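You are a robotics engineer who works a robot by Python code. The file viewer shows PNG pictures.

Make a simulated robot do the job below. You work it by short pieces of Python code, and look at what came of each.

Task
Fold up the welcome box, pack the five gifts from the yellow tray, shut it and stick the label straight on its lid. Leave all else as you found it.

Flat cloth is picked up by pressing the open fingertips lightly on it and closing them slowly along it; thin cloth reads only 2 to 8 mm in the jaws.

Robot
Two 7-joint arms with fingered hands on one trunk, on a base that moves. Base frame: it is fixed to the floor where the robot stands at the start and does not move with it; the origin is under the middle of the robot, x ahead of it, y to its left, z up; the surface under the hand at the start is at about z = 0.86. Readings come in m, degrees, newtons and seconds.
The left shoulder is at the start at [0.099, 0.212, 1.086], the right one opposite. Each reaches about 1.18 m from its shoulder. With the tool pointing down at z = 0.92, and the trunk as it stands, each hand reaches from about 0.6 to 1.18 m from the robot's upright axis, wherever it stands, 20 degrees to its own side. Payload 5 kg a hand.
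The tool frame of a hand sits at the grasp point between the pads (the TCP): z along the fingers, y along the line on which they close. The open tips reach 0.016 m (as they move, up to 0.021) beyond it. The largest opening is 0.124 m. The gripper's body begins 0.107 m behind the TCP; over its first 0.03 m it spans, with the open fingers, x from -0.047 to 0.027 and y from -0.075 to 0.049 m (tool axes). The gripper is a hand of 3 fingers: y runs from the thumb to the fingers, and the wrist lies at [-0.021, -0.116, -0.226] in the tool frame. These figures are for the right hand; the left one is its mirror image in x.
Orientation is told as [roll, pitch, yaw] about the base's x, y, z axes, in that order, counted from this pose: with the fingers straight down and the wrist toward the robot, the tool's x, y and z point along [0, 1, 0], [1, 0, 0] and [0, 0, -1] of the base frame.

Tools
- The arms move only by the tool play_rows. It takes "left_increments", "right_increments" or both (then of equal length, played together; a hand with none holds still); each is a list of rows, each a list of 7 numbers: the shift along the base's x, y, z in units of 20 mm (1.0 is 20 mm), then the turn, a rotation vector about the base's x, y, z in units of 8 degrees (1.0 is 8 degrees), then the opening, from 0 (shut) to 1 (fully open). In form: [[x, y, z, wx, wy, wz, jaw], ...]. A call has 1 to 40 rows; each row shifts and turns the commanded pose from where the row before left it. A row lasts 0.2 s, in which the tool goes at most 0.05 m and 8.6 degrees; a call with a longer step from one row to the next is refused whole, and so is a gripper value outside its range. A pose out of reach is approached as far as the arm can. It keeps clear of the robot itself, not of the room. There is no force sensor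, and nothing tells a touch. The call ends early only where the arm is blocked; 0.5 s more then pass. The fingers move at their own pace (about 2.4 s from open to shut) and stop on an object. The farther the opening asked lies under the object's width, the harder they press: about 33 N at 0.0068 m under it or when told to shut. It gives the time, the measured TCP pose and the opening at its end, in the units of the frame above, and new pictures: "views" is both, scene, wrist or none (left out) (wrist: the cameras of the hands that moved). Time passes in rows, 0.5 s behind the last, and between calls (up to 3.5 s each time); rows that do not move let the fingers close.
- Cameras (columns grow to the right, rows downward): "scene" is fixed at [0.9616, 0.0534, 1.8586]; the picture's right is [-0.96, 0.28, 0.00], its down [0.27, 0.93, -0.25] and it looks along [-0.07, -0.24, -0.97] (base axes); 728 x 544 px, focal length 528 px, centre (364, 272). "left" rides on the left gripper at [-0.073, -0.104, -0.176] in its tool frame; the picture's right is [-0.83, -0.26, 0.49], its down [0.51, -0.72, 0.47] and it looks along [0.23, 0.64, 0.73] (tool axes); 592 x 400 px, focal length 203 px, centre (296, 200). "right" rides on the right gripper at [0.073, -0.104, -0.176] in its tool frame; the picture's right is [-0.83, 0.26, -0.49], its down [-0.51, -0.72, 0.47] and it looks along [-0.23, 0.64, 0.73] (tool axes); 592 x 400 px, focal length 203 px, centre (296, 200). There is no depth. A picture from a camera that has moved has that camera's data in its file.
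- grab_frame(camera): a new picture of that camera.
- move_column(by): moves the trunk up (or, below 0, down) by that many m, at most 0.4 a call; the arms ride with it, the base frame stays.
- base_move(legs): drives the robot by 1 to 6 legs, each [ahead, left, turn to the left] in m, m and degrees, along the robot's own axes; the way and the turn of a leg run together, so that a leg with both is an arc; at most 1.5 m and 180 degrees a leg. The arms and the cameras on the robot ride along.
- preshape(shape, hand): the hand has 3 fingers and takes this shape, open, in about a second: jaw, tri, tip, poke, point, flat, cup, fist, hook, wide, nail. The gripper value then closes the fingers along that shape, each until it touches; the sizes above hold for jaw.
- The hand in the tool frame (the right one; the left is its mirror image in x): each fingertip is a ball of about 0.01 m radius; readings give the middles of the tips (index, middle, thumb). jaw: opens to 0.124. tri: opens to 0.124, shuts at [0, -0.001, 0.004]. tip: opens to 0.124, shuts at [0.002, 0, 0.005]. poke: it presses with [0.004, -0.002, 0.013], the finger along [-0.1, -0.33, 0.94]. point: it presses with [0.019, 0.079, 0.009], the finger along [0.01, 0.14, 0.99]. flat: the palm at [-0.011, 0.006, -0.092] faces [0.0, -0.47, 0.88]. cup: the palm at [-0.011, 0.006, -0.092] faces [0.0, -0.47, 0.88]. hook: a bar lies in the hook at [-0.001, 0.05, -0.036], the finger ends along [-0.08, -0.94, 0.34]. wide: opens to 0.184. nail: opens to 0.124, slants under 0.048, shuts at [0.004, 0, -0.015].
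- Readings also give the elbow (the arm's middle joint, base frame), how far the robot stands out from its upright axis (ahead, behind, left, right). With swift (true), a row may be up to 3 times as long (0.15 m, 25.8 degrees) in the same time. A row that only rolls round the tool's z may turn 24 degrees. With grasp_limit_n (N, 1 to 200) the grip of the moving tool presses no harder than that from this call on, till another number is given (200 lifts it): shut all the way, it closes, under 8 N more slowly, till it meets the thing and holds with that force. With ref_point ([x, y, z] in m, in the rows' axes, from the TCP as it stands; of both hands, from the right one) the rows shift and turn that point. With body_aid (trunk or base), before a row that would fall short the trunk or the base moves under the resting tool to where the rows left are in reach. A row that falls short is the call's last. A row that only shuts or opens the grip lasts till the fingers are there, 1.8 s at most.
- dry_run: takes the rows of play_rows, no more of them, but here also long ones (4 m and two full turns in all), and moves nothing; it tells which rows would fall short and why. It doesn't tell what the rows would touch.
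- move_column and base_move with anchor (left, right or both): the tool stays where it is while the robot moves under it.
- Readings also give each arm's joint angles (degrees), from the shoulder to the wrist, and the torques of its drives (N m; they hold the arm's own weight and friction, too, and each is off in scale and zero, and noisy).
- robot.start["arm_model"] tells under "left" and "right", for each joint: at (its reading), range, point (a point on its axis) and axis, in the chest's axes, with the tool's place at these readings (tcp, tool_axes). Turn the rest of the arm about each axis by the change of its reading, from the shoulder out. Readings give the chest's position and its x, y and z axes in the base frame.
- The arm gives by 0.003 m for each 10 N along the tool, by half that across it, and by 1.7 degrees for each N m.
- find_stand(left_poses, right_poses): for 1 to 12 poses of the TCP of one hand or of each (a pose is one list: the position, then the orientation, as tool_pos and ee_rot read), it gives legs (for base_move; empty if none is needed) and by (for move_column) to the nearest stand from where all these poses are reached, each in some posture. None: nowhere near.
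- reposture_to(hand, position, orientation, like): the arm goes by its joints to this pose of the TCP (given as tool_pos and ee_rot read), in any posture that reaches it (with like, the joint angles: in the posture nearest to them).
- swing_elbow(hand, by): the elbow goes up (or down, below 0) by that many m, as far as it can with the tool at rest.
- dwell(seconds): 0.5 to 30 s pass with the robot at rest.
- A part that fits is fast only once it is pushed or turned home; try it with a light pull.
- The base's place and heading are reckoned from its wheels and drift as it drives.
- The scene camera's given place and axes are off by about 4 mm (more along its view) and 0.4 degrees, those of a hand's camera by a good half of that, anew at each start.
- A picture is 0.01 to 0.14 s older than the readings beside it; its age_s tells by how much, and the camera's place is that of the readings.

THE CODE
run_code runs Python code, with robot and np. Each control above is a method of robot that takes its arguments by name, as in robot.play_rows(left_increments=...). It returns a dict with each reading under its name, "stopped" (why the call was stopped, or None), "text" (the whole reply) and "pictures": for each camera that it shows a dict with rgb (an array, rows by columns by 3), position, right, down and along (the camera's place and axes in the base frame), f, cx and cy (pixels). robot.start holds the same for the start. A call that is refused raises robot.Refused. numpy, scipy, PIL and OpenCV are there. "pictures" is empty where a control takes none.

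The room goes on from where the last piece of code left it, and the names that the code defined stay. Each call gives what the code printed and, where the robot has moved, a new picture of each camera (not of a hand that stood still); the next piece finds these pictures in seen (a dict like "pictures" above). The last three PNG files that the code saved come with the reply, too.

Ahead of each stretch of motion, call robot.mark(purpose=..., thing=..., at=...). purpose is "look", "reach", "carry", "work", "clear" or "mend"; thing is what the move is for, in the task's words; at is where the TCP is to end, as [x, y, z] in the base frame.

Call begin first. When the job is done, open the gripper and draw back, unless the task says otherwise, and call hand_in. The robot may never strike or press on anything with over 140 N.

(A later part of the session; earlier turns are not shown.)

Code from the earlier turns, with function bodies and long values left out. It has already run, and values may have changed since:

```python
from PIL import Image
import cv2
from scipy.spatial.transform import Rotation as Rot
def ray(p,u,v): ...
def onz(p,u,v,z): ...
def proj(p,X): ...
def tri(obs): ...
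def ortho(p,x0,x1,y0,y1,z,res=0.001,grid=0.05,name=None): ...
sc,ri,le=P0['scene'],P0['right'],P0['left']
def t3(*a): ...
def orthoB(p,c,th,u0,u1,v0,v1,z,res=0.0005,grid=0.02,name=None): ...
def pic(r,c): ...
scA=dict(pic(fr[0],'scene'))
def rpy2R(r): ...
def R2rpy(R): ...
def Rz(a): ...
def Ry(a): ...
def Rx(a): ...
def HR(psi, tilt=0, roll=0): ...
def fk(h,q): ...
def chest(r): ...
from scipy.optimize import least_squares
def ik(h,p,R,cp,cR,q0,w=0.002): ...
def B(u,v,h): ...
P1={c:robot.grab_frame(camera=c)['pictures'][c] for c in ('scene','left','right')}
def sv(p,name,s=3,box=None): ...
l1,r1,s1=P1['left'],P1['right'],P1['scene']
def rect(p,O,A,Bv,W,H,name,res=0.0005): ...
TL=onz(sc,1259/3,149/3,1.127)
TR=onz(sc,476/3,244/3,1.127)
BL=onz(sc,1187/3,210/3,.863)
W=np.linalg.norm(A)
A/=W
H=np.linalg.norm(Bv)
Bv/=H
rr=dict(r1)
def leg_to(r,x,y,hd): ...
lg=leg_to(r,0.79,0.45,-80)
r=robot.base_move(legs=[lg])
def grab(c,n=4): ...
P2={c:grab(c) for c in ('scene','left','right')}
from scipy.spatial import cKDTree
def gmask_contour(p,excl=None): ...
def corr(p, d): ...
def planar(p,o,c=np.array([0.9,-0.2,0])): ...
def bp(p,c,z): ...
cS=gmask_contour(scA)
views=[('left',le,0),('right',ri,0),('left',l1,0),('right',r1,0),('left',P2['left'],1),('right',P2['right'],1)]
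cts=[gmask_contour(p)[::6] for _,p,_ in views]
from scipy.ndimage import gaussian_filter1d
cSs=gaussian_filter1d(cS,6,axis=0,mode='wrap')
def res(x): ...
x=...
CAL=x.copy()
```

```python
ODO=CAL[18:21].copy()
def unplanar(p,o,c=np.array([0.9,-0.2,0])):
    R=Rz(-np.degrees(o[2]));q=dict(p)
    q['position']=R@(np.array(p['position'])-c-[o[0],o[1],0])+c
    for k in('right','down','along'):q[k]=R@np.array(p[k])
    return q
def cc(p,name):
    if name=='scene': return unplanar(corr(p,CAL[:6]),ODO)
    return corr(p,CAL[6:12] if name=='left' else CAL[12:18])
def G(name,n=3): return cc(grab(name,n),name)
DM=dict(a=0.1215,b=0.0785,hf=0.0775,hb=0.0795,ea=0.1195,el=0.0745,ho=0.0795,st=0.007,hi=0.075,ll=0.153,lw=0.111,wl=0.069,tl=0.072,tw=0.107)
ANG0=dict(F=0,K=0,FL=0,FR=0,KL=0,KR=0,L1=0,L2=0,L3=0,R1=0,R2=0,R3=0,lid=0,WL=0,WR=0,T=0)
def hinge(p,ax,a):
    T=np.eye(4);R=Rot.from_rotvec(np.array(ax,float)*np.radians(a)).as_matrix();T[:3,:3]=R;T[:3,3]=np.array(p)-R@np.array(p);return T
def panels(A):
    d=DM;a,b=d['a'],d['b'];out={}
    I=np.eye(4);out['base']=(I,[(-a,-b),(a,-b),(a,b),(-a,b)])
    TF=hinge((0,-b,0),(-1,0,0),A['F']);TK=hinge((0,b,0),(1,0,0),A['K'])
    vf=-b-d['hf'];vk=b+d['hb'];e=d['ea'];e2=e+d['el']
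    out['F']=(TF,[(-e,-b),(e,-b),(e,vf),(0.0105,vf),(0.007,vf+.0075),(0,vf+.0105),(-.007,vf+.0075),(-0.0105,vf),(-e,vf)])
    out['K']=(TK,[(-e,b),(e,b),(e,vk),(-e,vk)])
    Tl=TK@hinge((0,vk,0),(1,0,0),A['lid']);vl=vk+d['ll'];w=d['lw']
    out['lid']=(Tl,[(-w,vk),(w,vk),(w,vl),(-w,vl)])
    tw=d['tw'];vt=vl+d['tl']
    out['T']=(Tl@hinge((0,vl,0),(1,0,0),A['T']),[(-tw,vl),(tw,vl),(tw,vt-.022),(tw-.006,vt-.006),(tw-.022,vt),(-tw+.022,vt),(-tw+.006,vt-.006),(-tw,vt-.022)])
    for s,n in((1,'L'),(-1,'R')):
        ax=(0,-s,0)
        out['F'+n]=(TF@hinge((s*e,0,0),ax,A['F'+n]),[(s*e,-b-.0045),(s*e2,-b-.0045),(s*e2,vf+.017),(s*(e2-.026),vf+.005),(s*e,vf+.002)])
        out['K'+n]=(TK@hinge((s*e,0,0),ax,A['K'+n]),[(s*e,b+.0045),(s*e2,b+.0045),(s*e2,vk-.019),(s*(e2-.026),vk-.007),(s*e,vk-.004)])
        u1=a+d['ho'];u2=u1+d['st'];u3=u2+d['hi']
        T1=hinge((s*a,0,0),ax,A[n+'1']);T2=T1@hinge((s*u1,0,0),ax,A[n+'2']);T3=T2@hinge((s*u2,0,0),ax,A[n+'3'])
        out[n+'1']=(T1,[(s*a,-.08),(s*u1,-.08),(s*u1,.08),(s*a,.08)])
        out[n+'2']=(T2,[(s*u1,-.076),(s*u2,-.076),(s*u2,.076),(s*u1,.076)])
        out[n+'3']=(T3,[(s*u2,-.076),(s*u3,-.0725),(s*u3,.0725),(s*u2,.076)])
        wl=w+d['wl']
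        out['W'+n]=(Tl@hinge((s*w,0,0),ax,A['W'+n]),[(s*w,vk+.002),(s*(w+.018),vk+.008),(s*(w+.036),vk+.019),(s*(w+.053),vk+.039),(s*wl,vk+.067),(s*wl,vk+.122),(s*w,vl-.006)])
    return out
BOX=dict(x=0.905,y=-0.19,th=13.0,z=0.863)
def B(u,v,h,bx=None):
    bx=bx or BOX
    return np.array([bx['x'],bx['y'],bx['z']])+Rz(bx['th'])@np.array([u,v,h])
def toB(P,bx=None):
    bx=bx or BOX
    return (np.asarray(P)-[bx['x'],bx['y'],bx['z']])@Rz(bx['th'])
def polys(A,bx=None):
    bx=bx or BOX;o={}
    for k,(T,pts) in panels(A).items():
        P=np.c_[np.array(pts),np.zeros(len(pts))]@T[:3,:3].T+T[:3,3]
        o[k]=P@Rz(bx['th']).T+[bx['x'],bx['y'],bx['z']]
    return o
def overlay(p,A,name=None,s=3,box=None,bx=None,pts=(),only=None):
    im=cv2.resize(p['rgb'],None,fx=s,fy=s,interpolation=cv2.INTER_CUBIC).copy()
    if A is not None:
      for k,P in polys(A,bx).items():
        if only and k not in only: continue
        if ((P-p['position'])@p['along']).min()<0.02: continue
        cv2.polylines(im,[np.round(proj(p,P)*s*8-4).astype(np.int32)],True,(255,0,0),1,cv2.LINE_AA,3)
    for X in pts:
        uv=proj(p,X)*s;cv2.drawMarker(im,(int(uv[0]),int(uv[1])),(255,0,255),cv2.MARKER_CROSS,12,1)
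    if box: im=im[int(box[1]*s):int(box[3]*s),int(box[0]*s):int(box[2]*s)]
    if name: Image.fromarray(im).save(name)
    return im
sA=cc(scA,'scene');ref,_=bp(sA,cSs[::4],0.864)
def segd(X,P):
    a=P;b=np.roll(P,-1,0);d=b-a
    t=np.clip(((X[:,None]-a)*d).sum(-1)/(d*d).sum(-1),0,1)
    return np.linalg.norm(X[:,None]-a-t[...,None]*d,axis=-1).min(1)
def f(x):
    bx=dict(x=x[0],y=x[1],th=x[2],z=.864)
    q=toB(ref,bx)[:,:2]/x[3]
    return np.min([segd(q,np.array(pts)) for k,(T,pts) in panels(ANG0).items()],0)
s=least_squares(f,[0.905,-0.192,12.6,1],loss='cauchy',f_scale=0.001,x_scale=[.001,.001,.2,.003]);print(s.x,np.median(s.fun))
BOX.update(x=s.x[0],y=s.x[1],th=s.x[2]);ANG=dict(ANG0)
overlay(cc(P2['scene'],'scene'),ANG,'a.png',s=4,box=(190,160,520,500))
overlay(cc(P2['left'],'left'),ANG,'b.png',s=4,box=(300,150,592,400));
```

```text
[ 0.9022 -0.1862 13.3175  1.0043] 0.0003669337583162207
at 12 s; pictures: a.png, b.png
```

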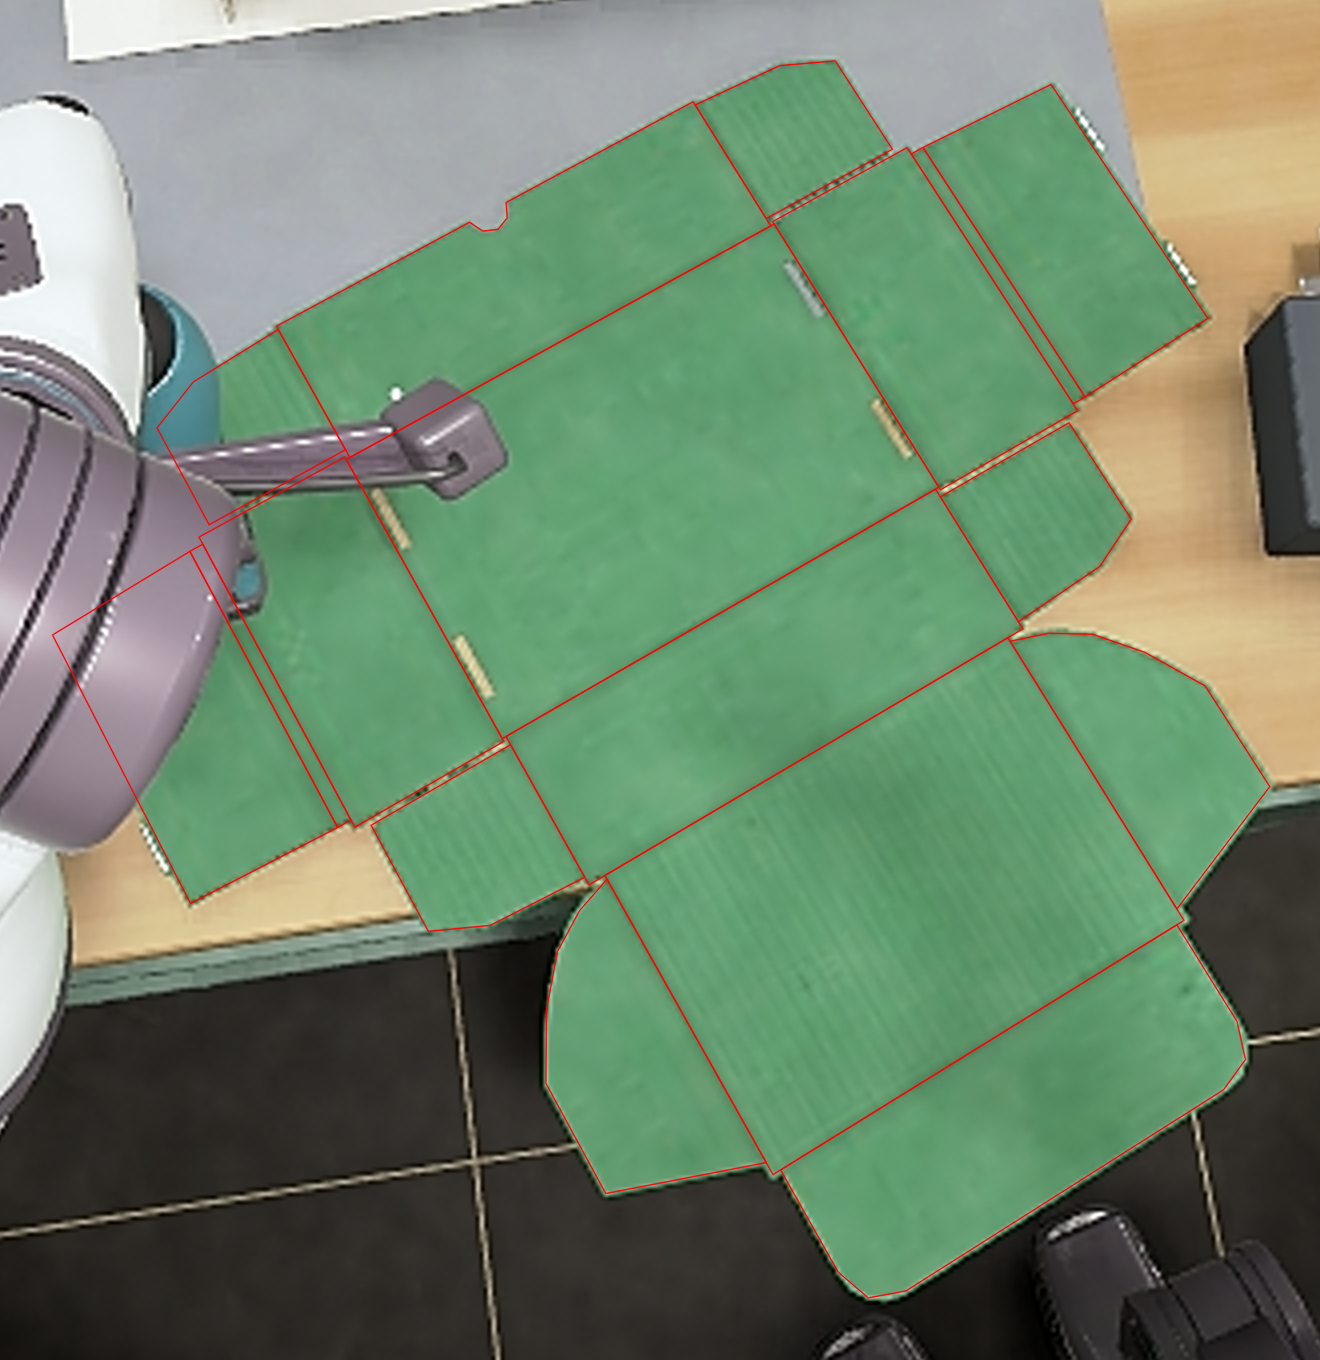

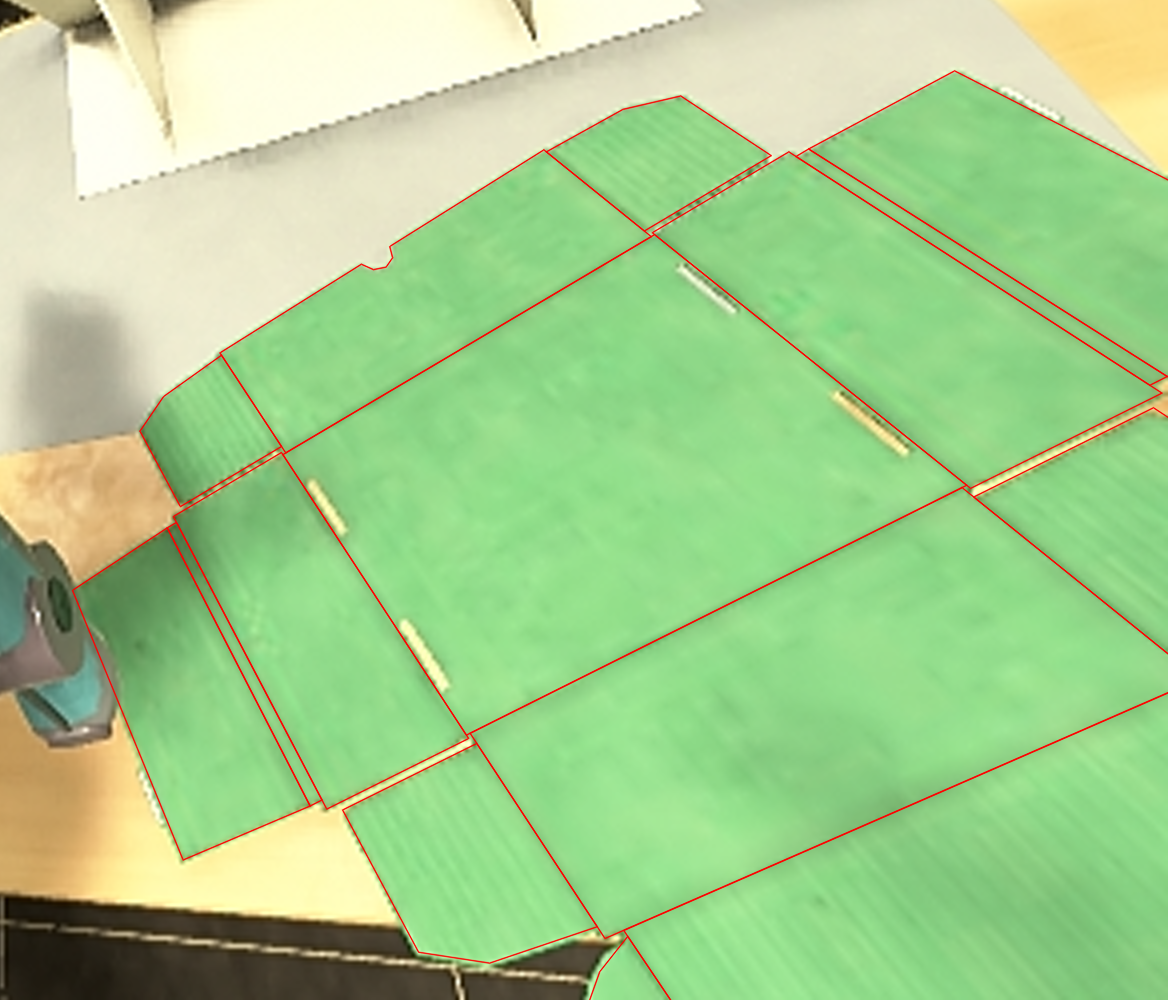

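```python
from scipy.spatial.transform import Slerp
CMD={}
LAST=r
def meas(h,r=None):
    r=r or LAST
    return np.array(r[h+'_tool_pos']),rpy2R(r[h+'_ee_rot'])
def sync(h,j=None):
    p,R=meas(h);CMD[h]=[p,R,CMD[h][2] if j is None else j]
sync('left',1.0);sync('right',1.0)
def ang(Ra,Rb): return np.degrees(np.linalg.norm(Rot.from_matrix(Rb@Ra.T).as_rotvec()))
def plan(h,wps,v=0.2,w=35,n=None,ease=True,start=None,smooth=0):
    # wps: list of (p,R,jaw[,speed]); None keeps
    cur=list(start or CMD[h]);K=[cur];T=[0]
    for wp in wps:
        nx=[np.array(wp[0],float) if wp[0] is not None else cur[0],wp[1] if wp[1] is not None else cur[1],wp[2] if len(wp)>2 and wp[2] is not None else cur[2]]
        vv=wp[3] if len(wp)>3 else v
        T.append(T[-1]+max(np.linalg.norm(nx[0]-cur[0])/vv,ang(cur[1],nx[1])/w,abs(nx[2]-cur[2])*2.0,1e-3));K.append(nx);cur=nx
    T=np.array(T);tot=T[-1]
    ta=min(0.4,tot/2) if ease else 0
    N=n or max(1,int(np.ceil((tot+ta)/0.2-1e-6)))
    t=np.arange(1,N+1)/N*(tot+ta)
    if ta>0: s=np.where(t<ta,t*t/2/ta,np.where(t>tot,tot-(tot+ta-t)**2/2/ta,t-ta/2))
    else: s=t
    s=np.clip(s,0,tot)
    Pk=np.array([k[0] for k in K]);sl=Slerp(T,Rot.from_matrix([k[1] for k in K]))
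    P=np.stack([np.interp(s,T,Pk[:,i]) for i in range(3)],1);Rs=sl(s).as_matrix();J=np.interp(s,T,[k[2] for k in K])
    for _ in range(smooth):
        Q=np.vstack([K[0][0],P]);P[:-1]=(Q[:-2]+2*Q[1:-1]+Q[2:])/4
    return [[P[i],Rs[i],float(J[i])] for i in range(N)]
def rows(h,seq,start=None):
    cur=start or CMD[h];o=[]
    for p,R,j in seq:
        o.append([float(x) for x in np.r_[(p-cur[0])/0.02,np.degrees(Rot.from_matrix(R@cur[1].T).as_rotvec())/8,np.clip(j,0,1)]]);cur=[p,R,j]
    return o
def status(hs=('left','right')):
    for h in hs:
        p,R=meas(h)
        print(h,'B',toB(p),'err mm',((p-CMD[h][0])*1000).round(1),'deg',round(ang(R,CMD[h][1]),1),'w',LAST[h+'_width'],'q',np.round(LAST[h+'_joint angles']).astype(int),'el',np.round(LAST[h+'_elbow'],2))
def dry(L=None,R=None):
    kw={}
    n=max(len(L or []),len(R or []))
    for h,sq in(('left',L),('right',R)):
        if sq:
            sq=sq+[sq[-1]]*(n-len(sq))
            if n>40: sq=[sq[i] for i in np.linspace(0,n-1,40).round().astype(int)]
            kw[h+'_increments']=rows(h,sq)
    return robot.dry_run(**kw)['text']
def play(L=None,R=None,quiet=False,**kw):
    global LAST
    n=max(len(L or []),len(R or []));sq={}
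    for h,s in(('left',L),('right',R)):
        if s: sq[h]=s+[s[-1]]*(n-len(s))
    for i in range(0,n,40):
        a={h+'_increments':rows(h,s[i:i+40]) for h,s in sq.items()}
        LAST=robot.play_rows(**a,**kw)
        for h,s in sq.items(): CMD[h]=list(s[min(i+39,n-1)])
        extra=[l for l in LAST['text'].split('\n') if l.split(':')[0] not in LAST or l.startswith('cut')]
        if extra: print(extra)
        if LAST['stopped']:
            print('STOPPED',LAST['stopped']);status(sq);return False
    if not quiet: status(sq)
    return True
def tips(h):
    p,R=meas(h);return p+np.array(LAST[h+'_fingertips'])@R.T
def BR(psi,tilt=0,roll=0): return HR(BOX['th']+psi,tilt,roll)
def at(P,R,off): return np.asarray(P)-R@np.array(off)
robot.mark(purpose="reach",thing="welcome box front wall",at=list(B(0.05,-0.15,0.06)))
LAST=robot.preshape(shape='nail',hand='left');print(LAST['left_fingertips'],LAST['left_width'])
RL=BR(-90,-10);RR=BR(0,22)
L=plan('left',[(B(0.05,-0.15,0.06),RL,0.3)],v=0.2)
Rr=plan('right',[(B(-0.2,0.02,0.2),BR(-25,15),0.3),(B(-0.08,0.015,0.05),RR,0.0)],v=0.22,smooth=2)
print(len(L),len(Rr));print(dry(L,Rr))
```

```text
[[0.0, 0.0708, 0.0028], [0.0131, -0.0043, -0.0554], [0.0003, -0.0719, 0.0024]] 0.1164
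11 17
every row is in reach
left fingertips at the last pose, as now bent (base frame): [[1.0, -0.388, 0.908], [0.998, -0.323, 0.979], [0.968, -0.251, 0.933]]
right fingertips at the last pose, as now bent (base frame): [[0.883, -0.165, 0.936], [0.89, -0.19, 0.935], [0.756, -0.205, 0.884]]
at 13 s; pictures: scene, left
```

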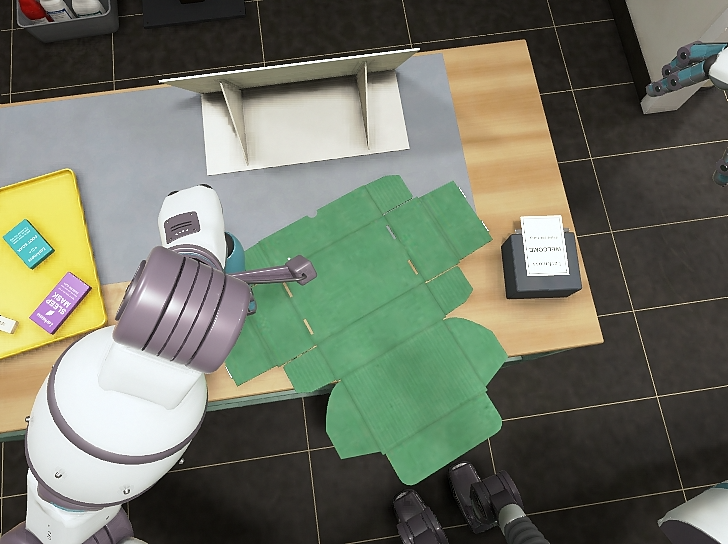

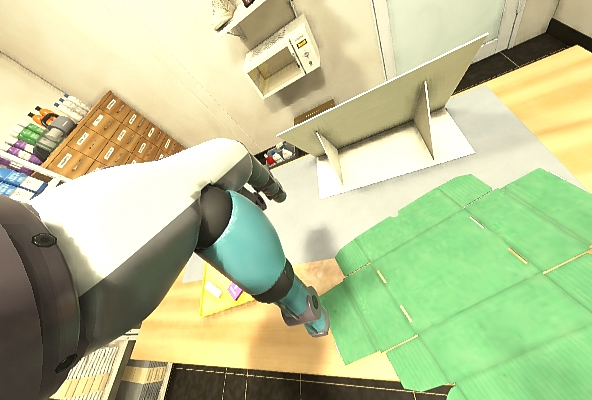

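```python
L=plan('left',[(B(0.05,-0.15,0.06),RL,0.3)],n=17)
play(L,Rr)
for h in('left','right'): print(LAST[h+'_fingertips'],toB(tips(h)),LAST[h+'_joint torques'])
print(LAST['chest position'])
sv(G('left'),'a.png',4,(190,120,400,330));sv(G('right'),'b.png',3)
```

```text
left B [ 0.0486 -0.1502  0.0617] err mm [-1.3 -0.5  1.7] deg 0.2 w 0.037 q [ 81  31 -60  96  40 -89  56] el [1.27 0.08 1.08]
right B [-0.0796  0.0154  0.0492] err mm [ 0.3  0.4 -0.8] deg 0.2 w 0.0 q [-67 132  64 100 157 -37 -92] el [ 0.31 -0.03  1.27]
[[-0.0042, 0.0284, -0.0139], [0.0132, -0.005, -0.057], [-0.0032, -0.0287, -0.0175]] [[ 0.0445 -0.1806  0.0704]
 [ 0.0617 -0.1552  0.1187]
 [ 0.0453 -0.125   0.0839]] [37.53, 2.03, 22.02, 3.67, -0.71, 0.91, 0.6]
[[0.0085, 0.0061, 0.0051], [-0.0152, 0.0087, 0.0056], [0.0002, -0.009, 0.0037]] [[-0.0721  0.0239  0.0468]
 [-0.0694  0.0002  0.0472]
 [-0.0866  0.0155  0.0424]] [36.01, -0.02, 20.28, 0.62, 1.0, -0.27, 0.54]
[0.7934, 0.4059, 1.2928]
at 19 s; pictures: scene, right, left, a.png, b.png
```

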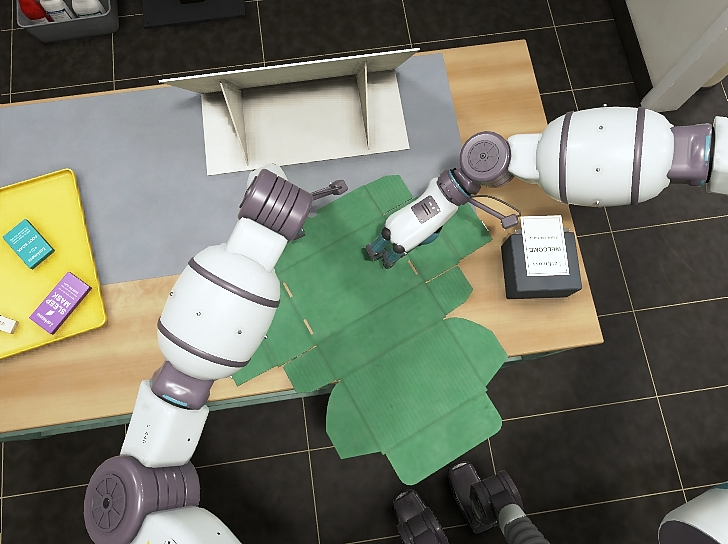

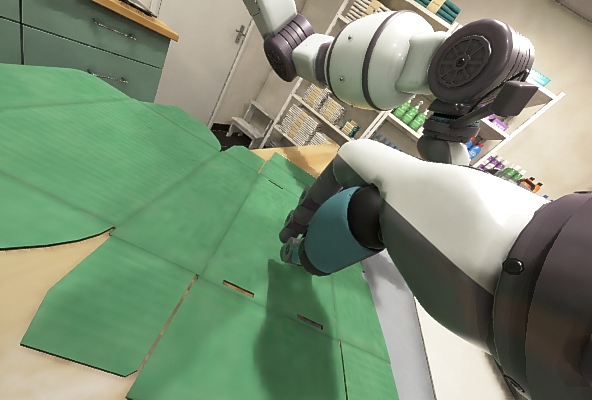

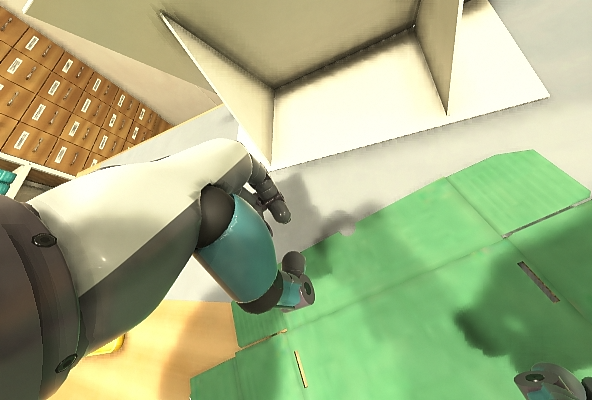

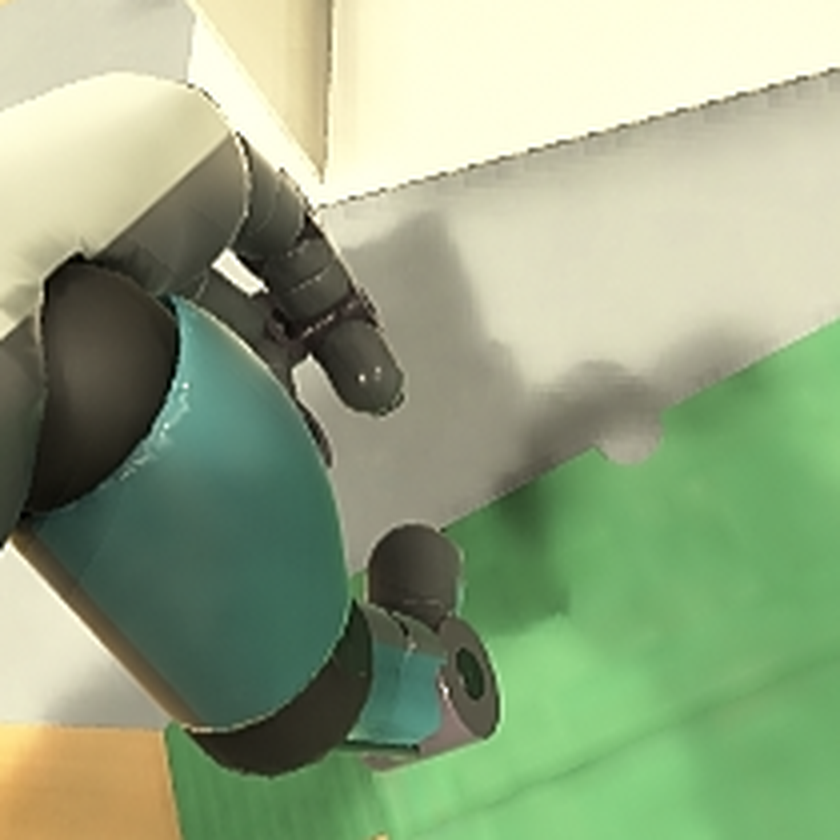

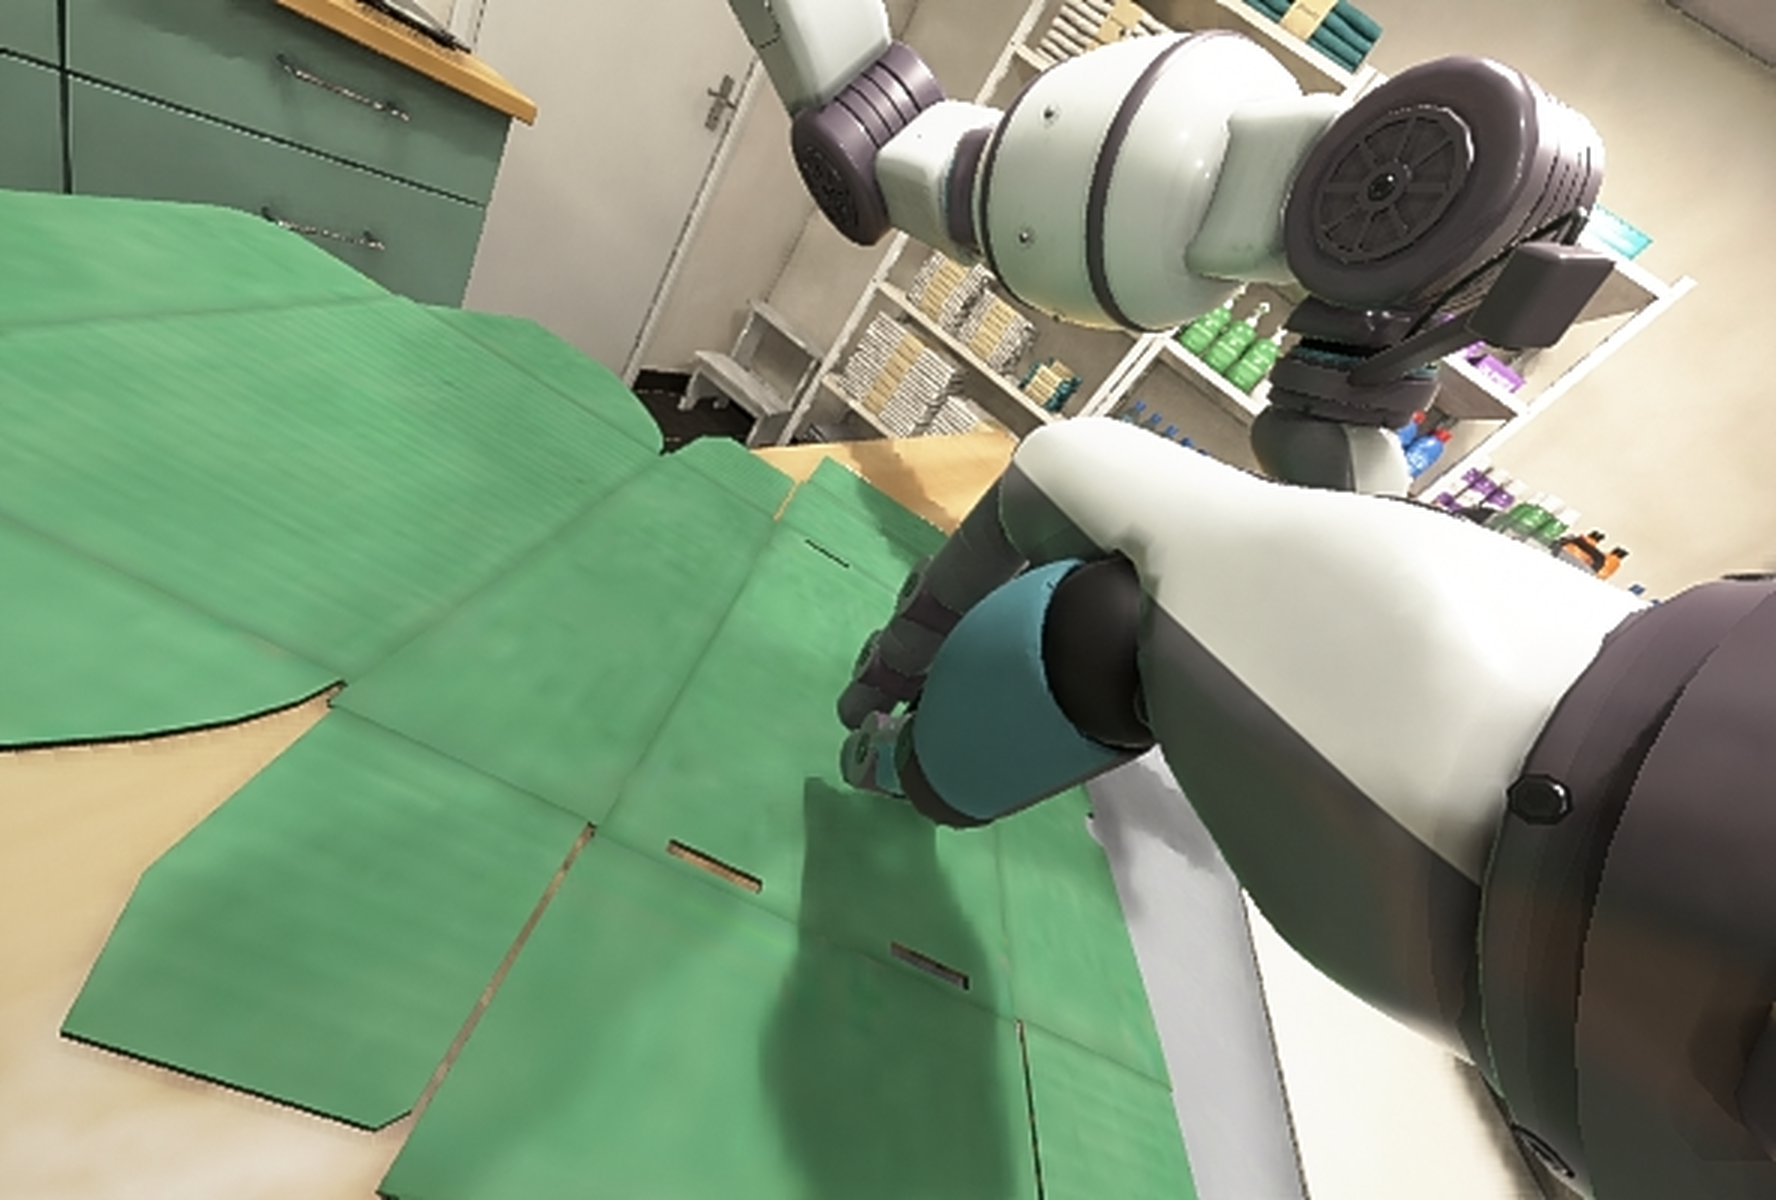

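```python
robot.mark(purpose="reach",thing="welcome box front wall",at=list(B(0.05,-0.145,0.0)))
def tq(h): return np.array(LAST[h+'_joint torques'])
def force(h,t0,r=None):
    r=r or LAST
    cp,cR=chest(r);p,R,pts,ax=fk(h,r[h+'_joint angles'])
    J=np.cross(ax,p-pts)
    return cR@np.linalg.lstsq(J,-(np.array(r[h+'_joint torques'])-t0),rcond=None)[0]
T0={h:tq(h) for h in('left','right')}
L=plan('left',[(B(0.05,-0.146,0.012),None,None,0.08),(B(0.05,-0.146,-0.001),None,None,0.025)])
Rr=plan('right',[(B(-0.08,0.015,0.026),None,None,0.08),(B(-0.08,0.015,0.015),None,None,0.025)],n=len(L))
play(L,Rr)
for h in('left','right'): print(LAST[h+'_fingertips'],toB(tips(h)),LAST[h+'_joint torques'],force(h,T0[h]))
sv(G('left'),'a.png',5,(220,150,380,330));sv(G('right'),'b.png',5,(220,170,380,330))
```

```text
left B [ 0.048  -0.146   0.0005] err mm [-2.  -0.4  1.5] deg 0.1 w 0.0362 q [ 77  31 -61  94  37 -85  57] el [1.27 0.1  1.05]
right B [-0.0813  0.0141  0.0163] err mm [-1.1 -1.2  1.3] deg 0.1 w 0.0 q [-67 134  59  98 163 -36 -99] el [ 0.32 -0.05  1.27]
[[-0.0042, 0.0284, -0.0139], [0.0132, -0.0038, -0.0566], [-0.0029, -0.03, -0.0157]] [[ 0.0438 -0.1764  0.0092]
 [ 0.0611 -0.152   0.0569]
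 [ 0.045  -0.1192  0.0212]] [37.53, 2.25, 21.03, 5.48, -0.42, 0.78, 0.67] [ 0.0168 -4.7279 -2.308 ]
[[0.0101, 0.0053, 0.0052], [-0.0151, 0.0028, 0.0031], [-0.001, -0.004, 0.0021]] [[-0.0745  0.0242  0.0135]
 [-0.0776 -0.001   0.0145]
 [-0.0843  0.0131  0.0129]] [34.01, 0.69, 17.43, 0.77, 0.48, -0.39, 0.42] [-0.2647 -0.8253  4.0015]
at 21 s; pictures: scene, right, left, a.png, b.png
```

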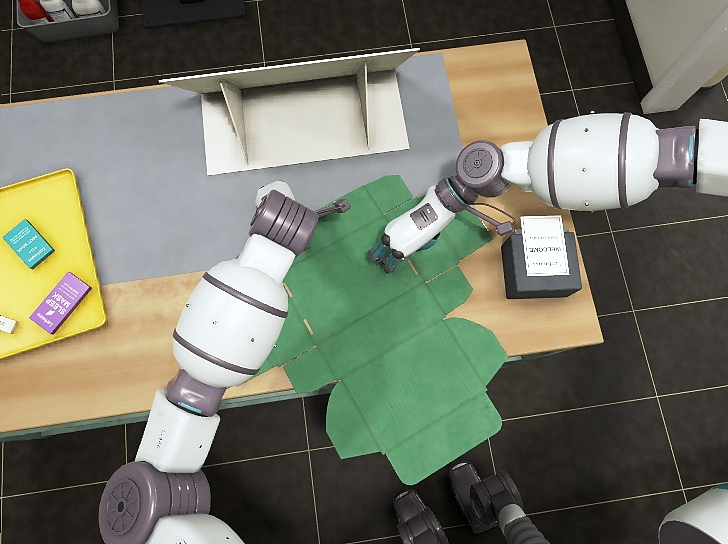

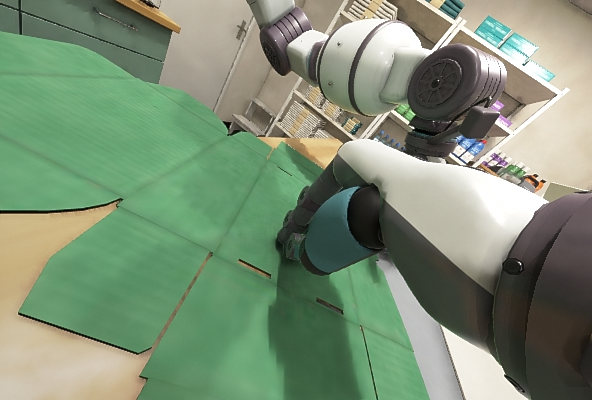

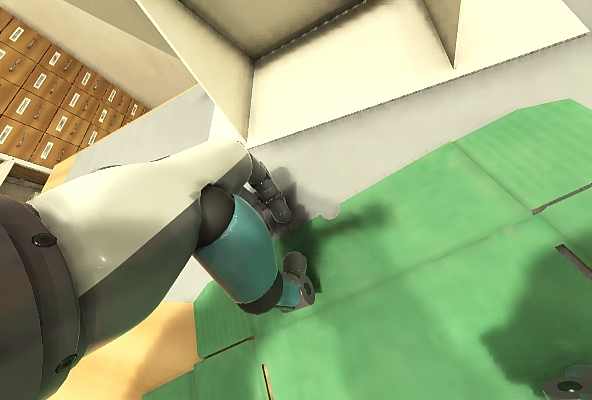

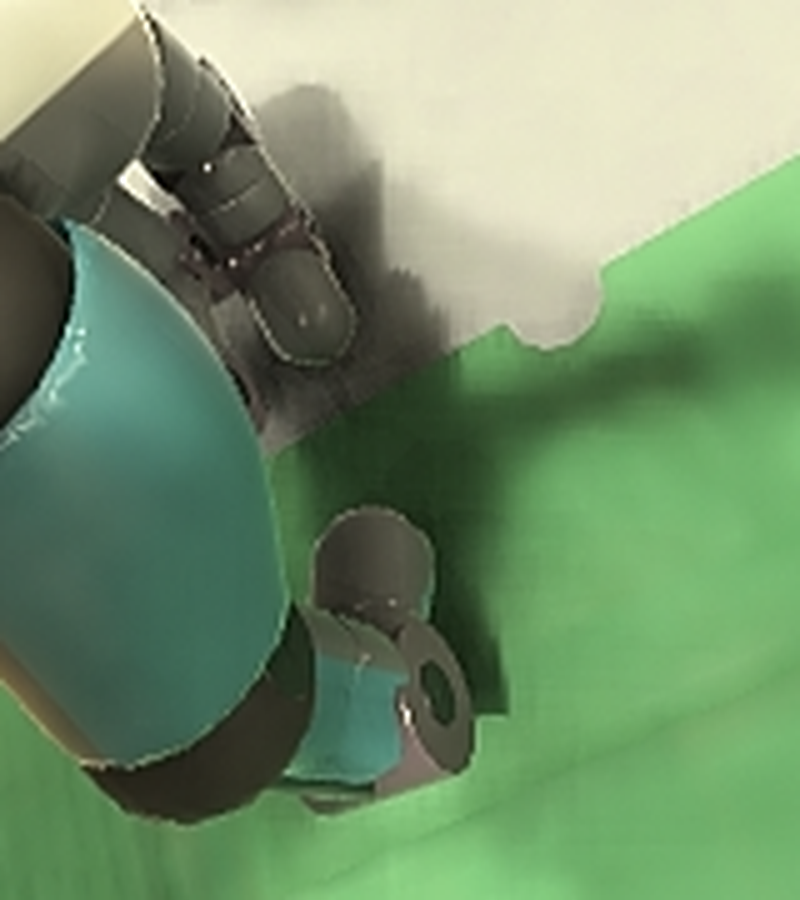

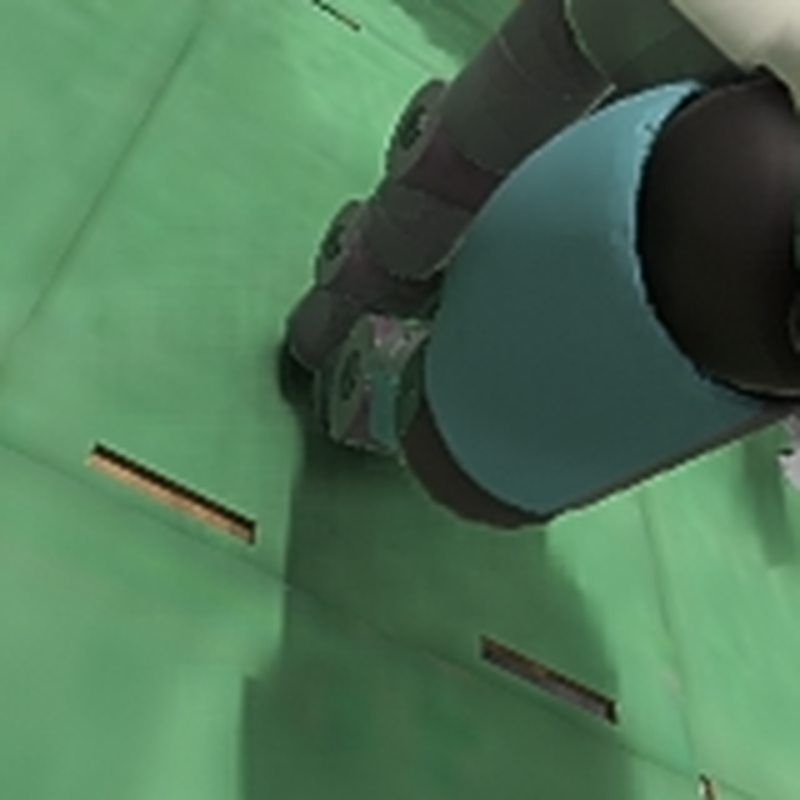

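```python
def rel(h,d,**k): return plan(h,[(CMD[h][0]+Rz(BOX['th'])@np.array(d),None)],**k)
play(rel('left',[0,0.002,-0.003],n=1),rel('right',[0,0,-0.0015],n=1))
for h in('left','right'): print(LAST[h+'_fingertips'],toB(tips(h)),LAST[h+'_joint torques'],force(h,T0[h]))
sv(G('left'),'a.png',5,(220,150,380,330))
```

```text
left B [ 0.0471 -0.1429 -0.0032] err mm [-3.1  0.4  0.8] deg 0.2 w 0.0365 q [ 77  31 -61  94  37 -85  57] el [1.27 0.09 1.04]
right B [-0.0814  0.0142  0.0162] err mm [-1.2 -1.1  2.7] deg 0.1 w 0.0 q [-67 134  59  98 163 -36 -99] el [ 0.32 -0.05  1.27]
[[-0.0042, 0.0284, -0.0139], [0.0132, -0.0038, -0.0566], [-0.0029, -0.03, -0.0157]] [[ 0.0429 -0.1732  0.0057]
 [ 0.0603 -0.1487  0.0532]
 [ 0.0441 -0.116   0.0174]] [34.48, 3.37, 20.63, 5.21, -0.26, 0.66, 0.5] [-0.9148 -6.8347 -0.3165]
[[0.0101, 0.0053, 0.0052], [-0.0151, 0.0028, 0.0031], [-0.0009, -0.0036, 0.002]] [[-0.0745  0.0243  0.0133]
 [-0.0777 -0.0009  0.0144]
 [-0.084   0.0133  0.013 ]] [32.27, 1.34, 15.73, 0.97, 0.32, -0.59, 0.44] [-0.8563 -1.5501  6.8825]
at 22 s; pictures: scene, a.png
```

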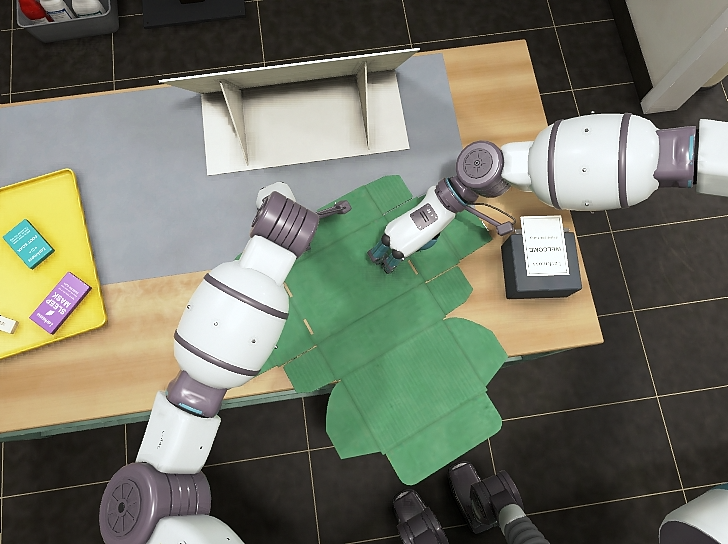

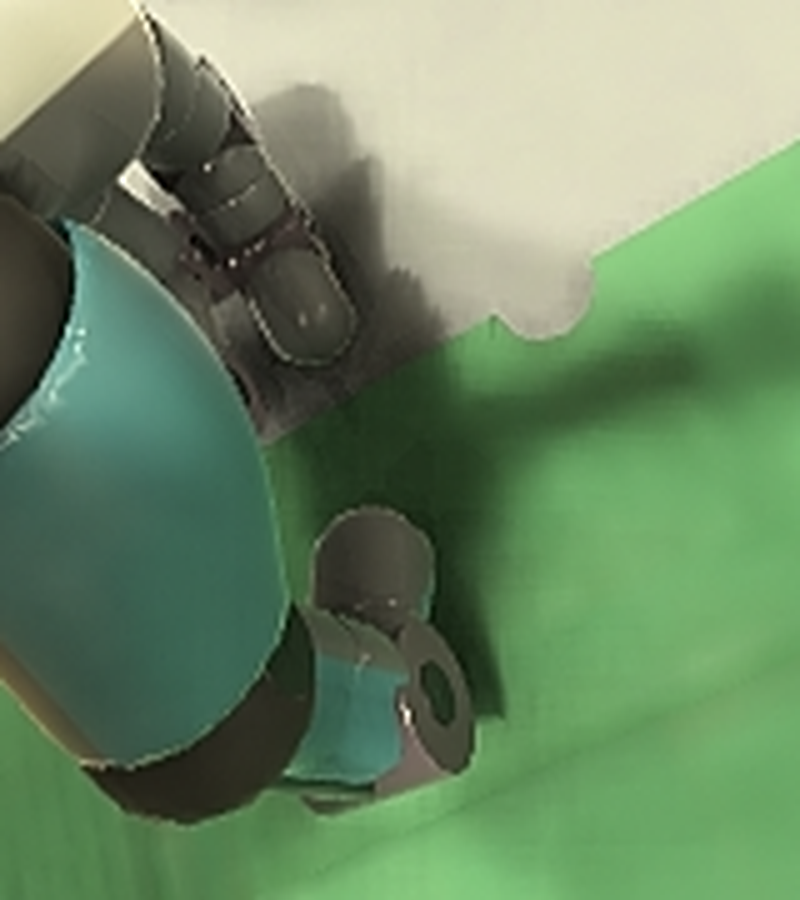

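```python
play(rel('left',[0,0.001,-0.0025],n=1))
for h in('left','right'): print(LAST[h+'_fingertips'],toB(tips(h)),LAST[h+'_joint torques'],force(h,T0[h]))
status()
p=G('left');overlay(p,ANG,'a.png',s=6,box=(220,150,380,330),pts=tips('left'));
```

```text
left B [ 0.048  -0.1431 -0.0042] err mm [-1.9 -0.6  2.3] deg 0.4 w 0.0377 q [ 77  31 -61  94  37 -84  57] el [1.27 0.1  1.05]
[[-0.0033, 0.0297, -0.015], [0.0132, -0.0038, -0.0566], [-0.0029, -0.03, -0.0157]] [[ 0.0447 -0.1749  0.0056]
 [ 0.0612 -0.1488  0.0522]
 [ 0.0452 -0.1161  0.0163]] [33.33, 3.12, 19.21, 5.58, -0.18, 0.38, 0.5] [-0.4644 -8.574   0.5541]
[[0.0101, 0.0053, 0.0052], [-0.0151, 0.0028, 0.0031], [-0.0009, -0.0036, 0.002]] [[-0.0745  0.0244  0.0132]
 [-0.0776 -0.0008  0.0143]
 [-0.084   0.0134  0.0129]] [32.25, 1.63, 15.72, 0.98, 0.33, -0.67, 0.45] [-1.2747 -1.526   7.0714]
left B [ 0.048  -0.1431 -0.0042] err mm [-1.9 -0.6  2.3] deg 0.4 w 0.0377 q [ 77  31 -61  94  37 -84  57] el [1.27 0.1  1.05]
right B [-0.0814  0.0143  0.0161] err mm [-1.2 -1.   2.6] deg 0.1 w 0.0 q [-67 134  59  98 163 -36 -99] el [ 0.32 -0.05  1.27]
at 22 s; pictures: scene, a.png
```

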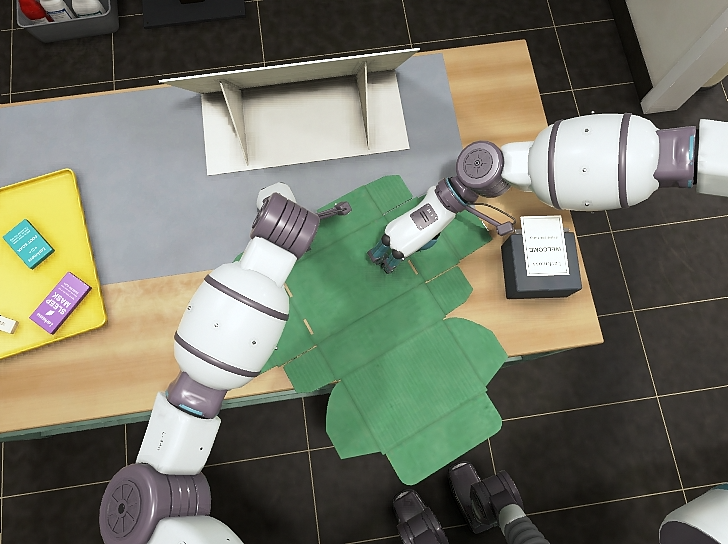

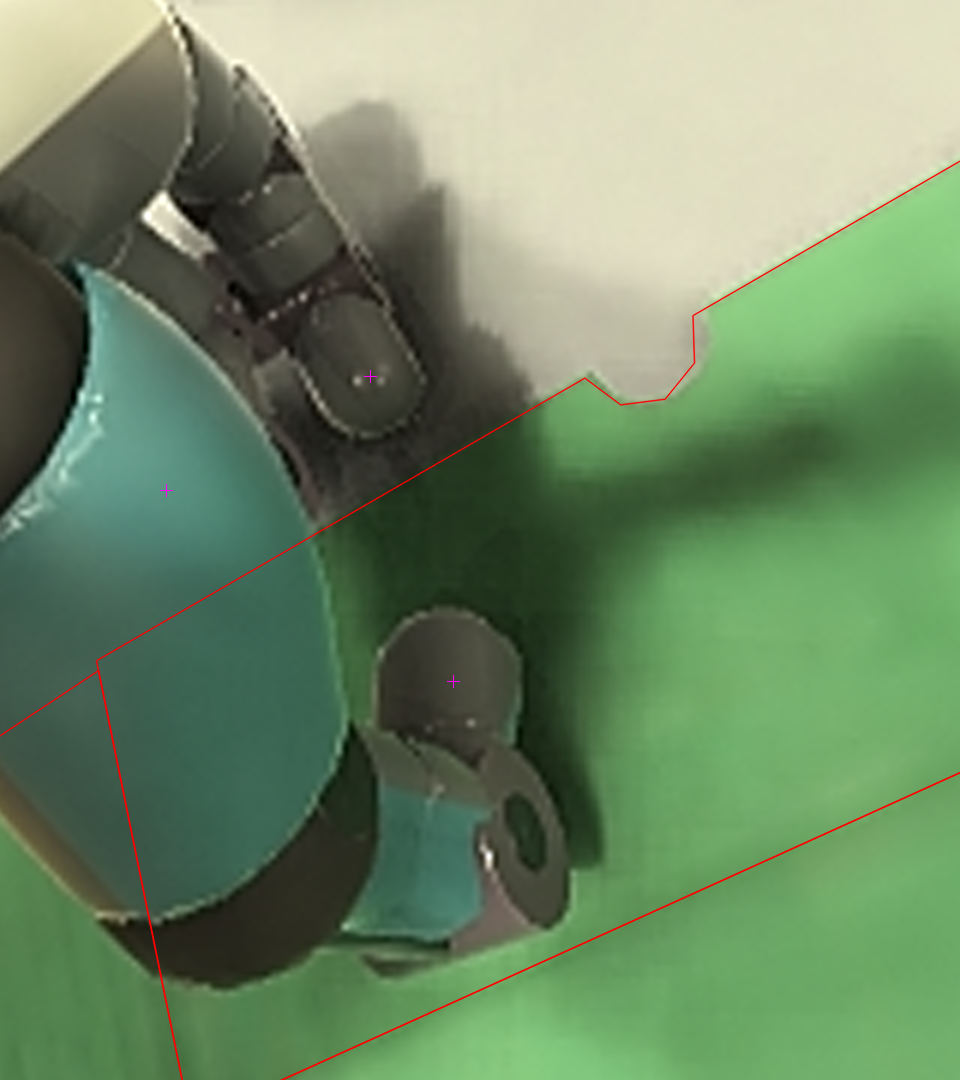

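```python
robot.mark(purpose="work",thing="welcome box front wall",at=list(B(0.05,-0.125,0.0)))
IX=np.array([-0.0042,0.0284,-0.0139])
def tipc(h,off): return CMD[h][0]+CMD[h][1]@np.array(off)
t0=toB(tipc('left',IX));print(t0)
R2=BR(-90,-16)
play(plan('left',[(at(B(t0[0],t0[1]+0.017,t0[2]),R2,IX),R2)],v=0.02))
for h in('left','right'): print(LAST[h+'_fingertips'],toB(tips(h)),LAST[h+'_joint torques'],force(h,T0[h]))
p=G('left');overlay(p,ANG,'a.png',s=4,box=(200,100,592,400),pts=tips('left'));
```

```text
[ 0.0458 -0.1734  0.0023]
left B [ 0.0496 -0.1284  0.0014] err mm [ 0.3 -3.1  4.7] deg 0.8 w 0.038 q [ 78  30 -61  94  42 -88  56] el [1.27 0.09 1.05]
[[-0.0024, 0.0299, -0.0133], [0.0132, -0.0038, -0.0566], [-0.0029, -0.03, -0.0157]] [[ 0.0474 -0.1607  0.0063]
 [ 0.0627 -0.1396  0.057 ]
 [ 0.0465 -0.1036  0.0245]] [29.96, 0.51, 17.09, 5.83, 1.13, -0.22, 0.55] [  2.6712 -10.2914   4.2181]
[[0.0098, 0.0062, 0.0049], [-0.0151, 0.0028, 0.0031], [-0.0009, -0.0036, 0.002]] [[-0.073   0.0253  0.014 ]
 [-0.0768  0.0004  0.0143]
 [-0.0832  0.0146  0.013 ]] [33.0, 0.63, 17.01, -1.15, 0.31, 0.12, 0.33] [-1.4131  1.9894  7.3554]
at 24 s; pictures: scene, left, a.png
```

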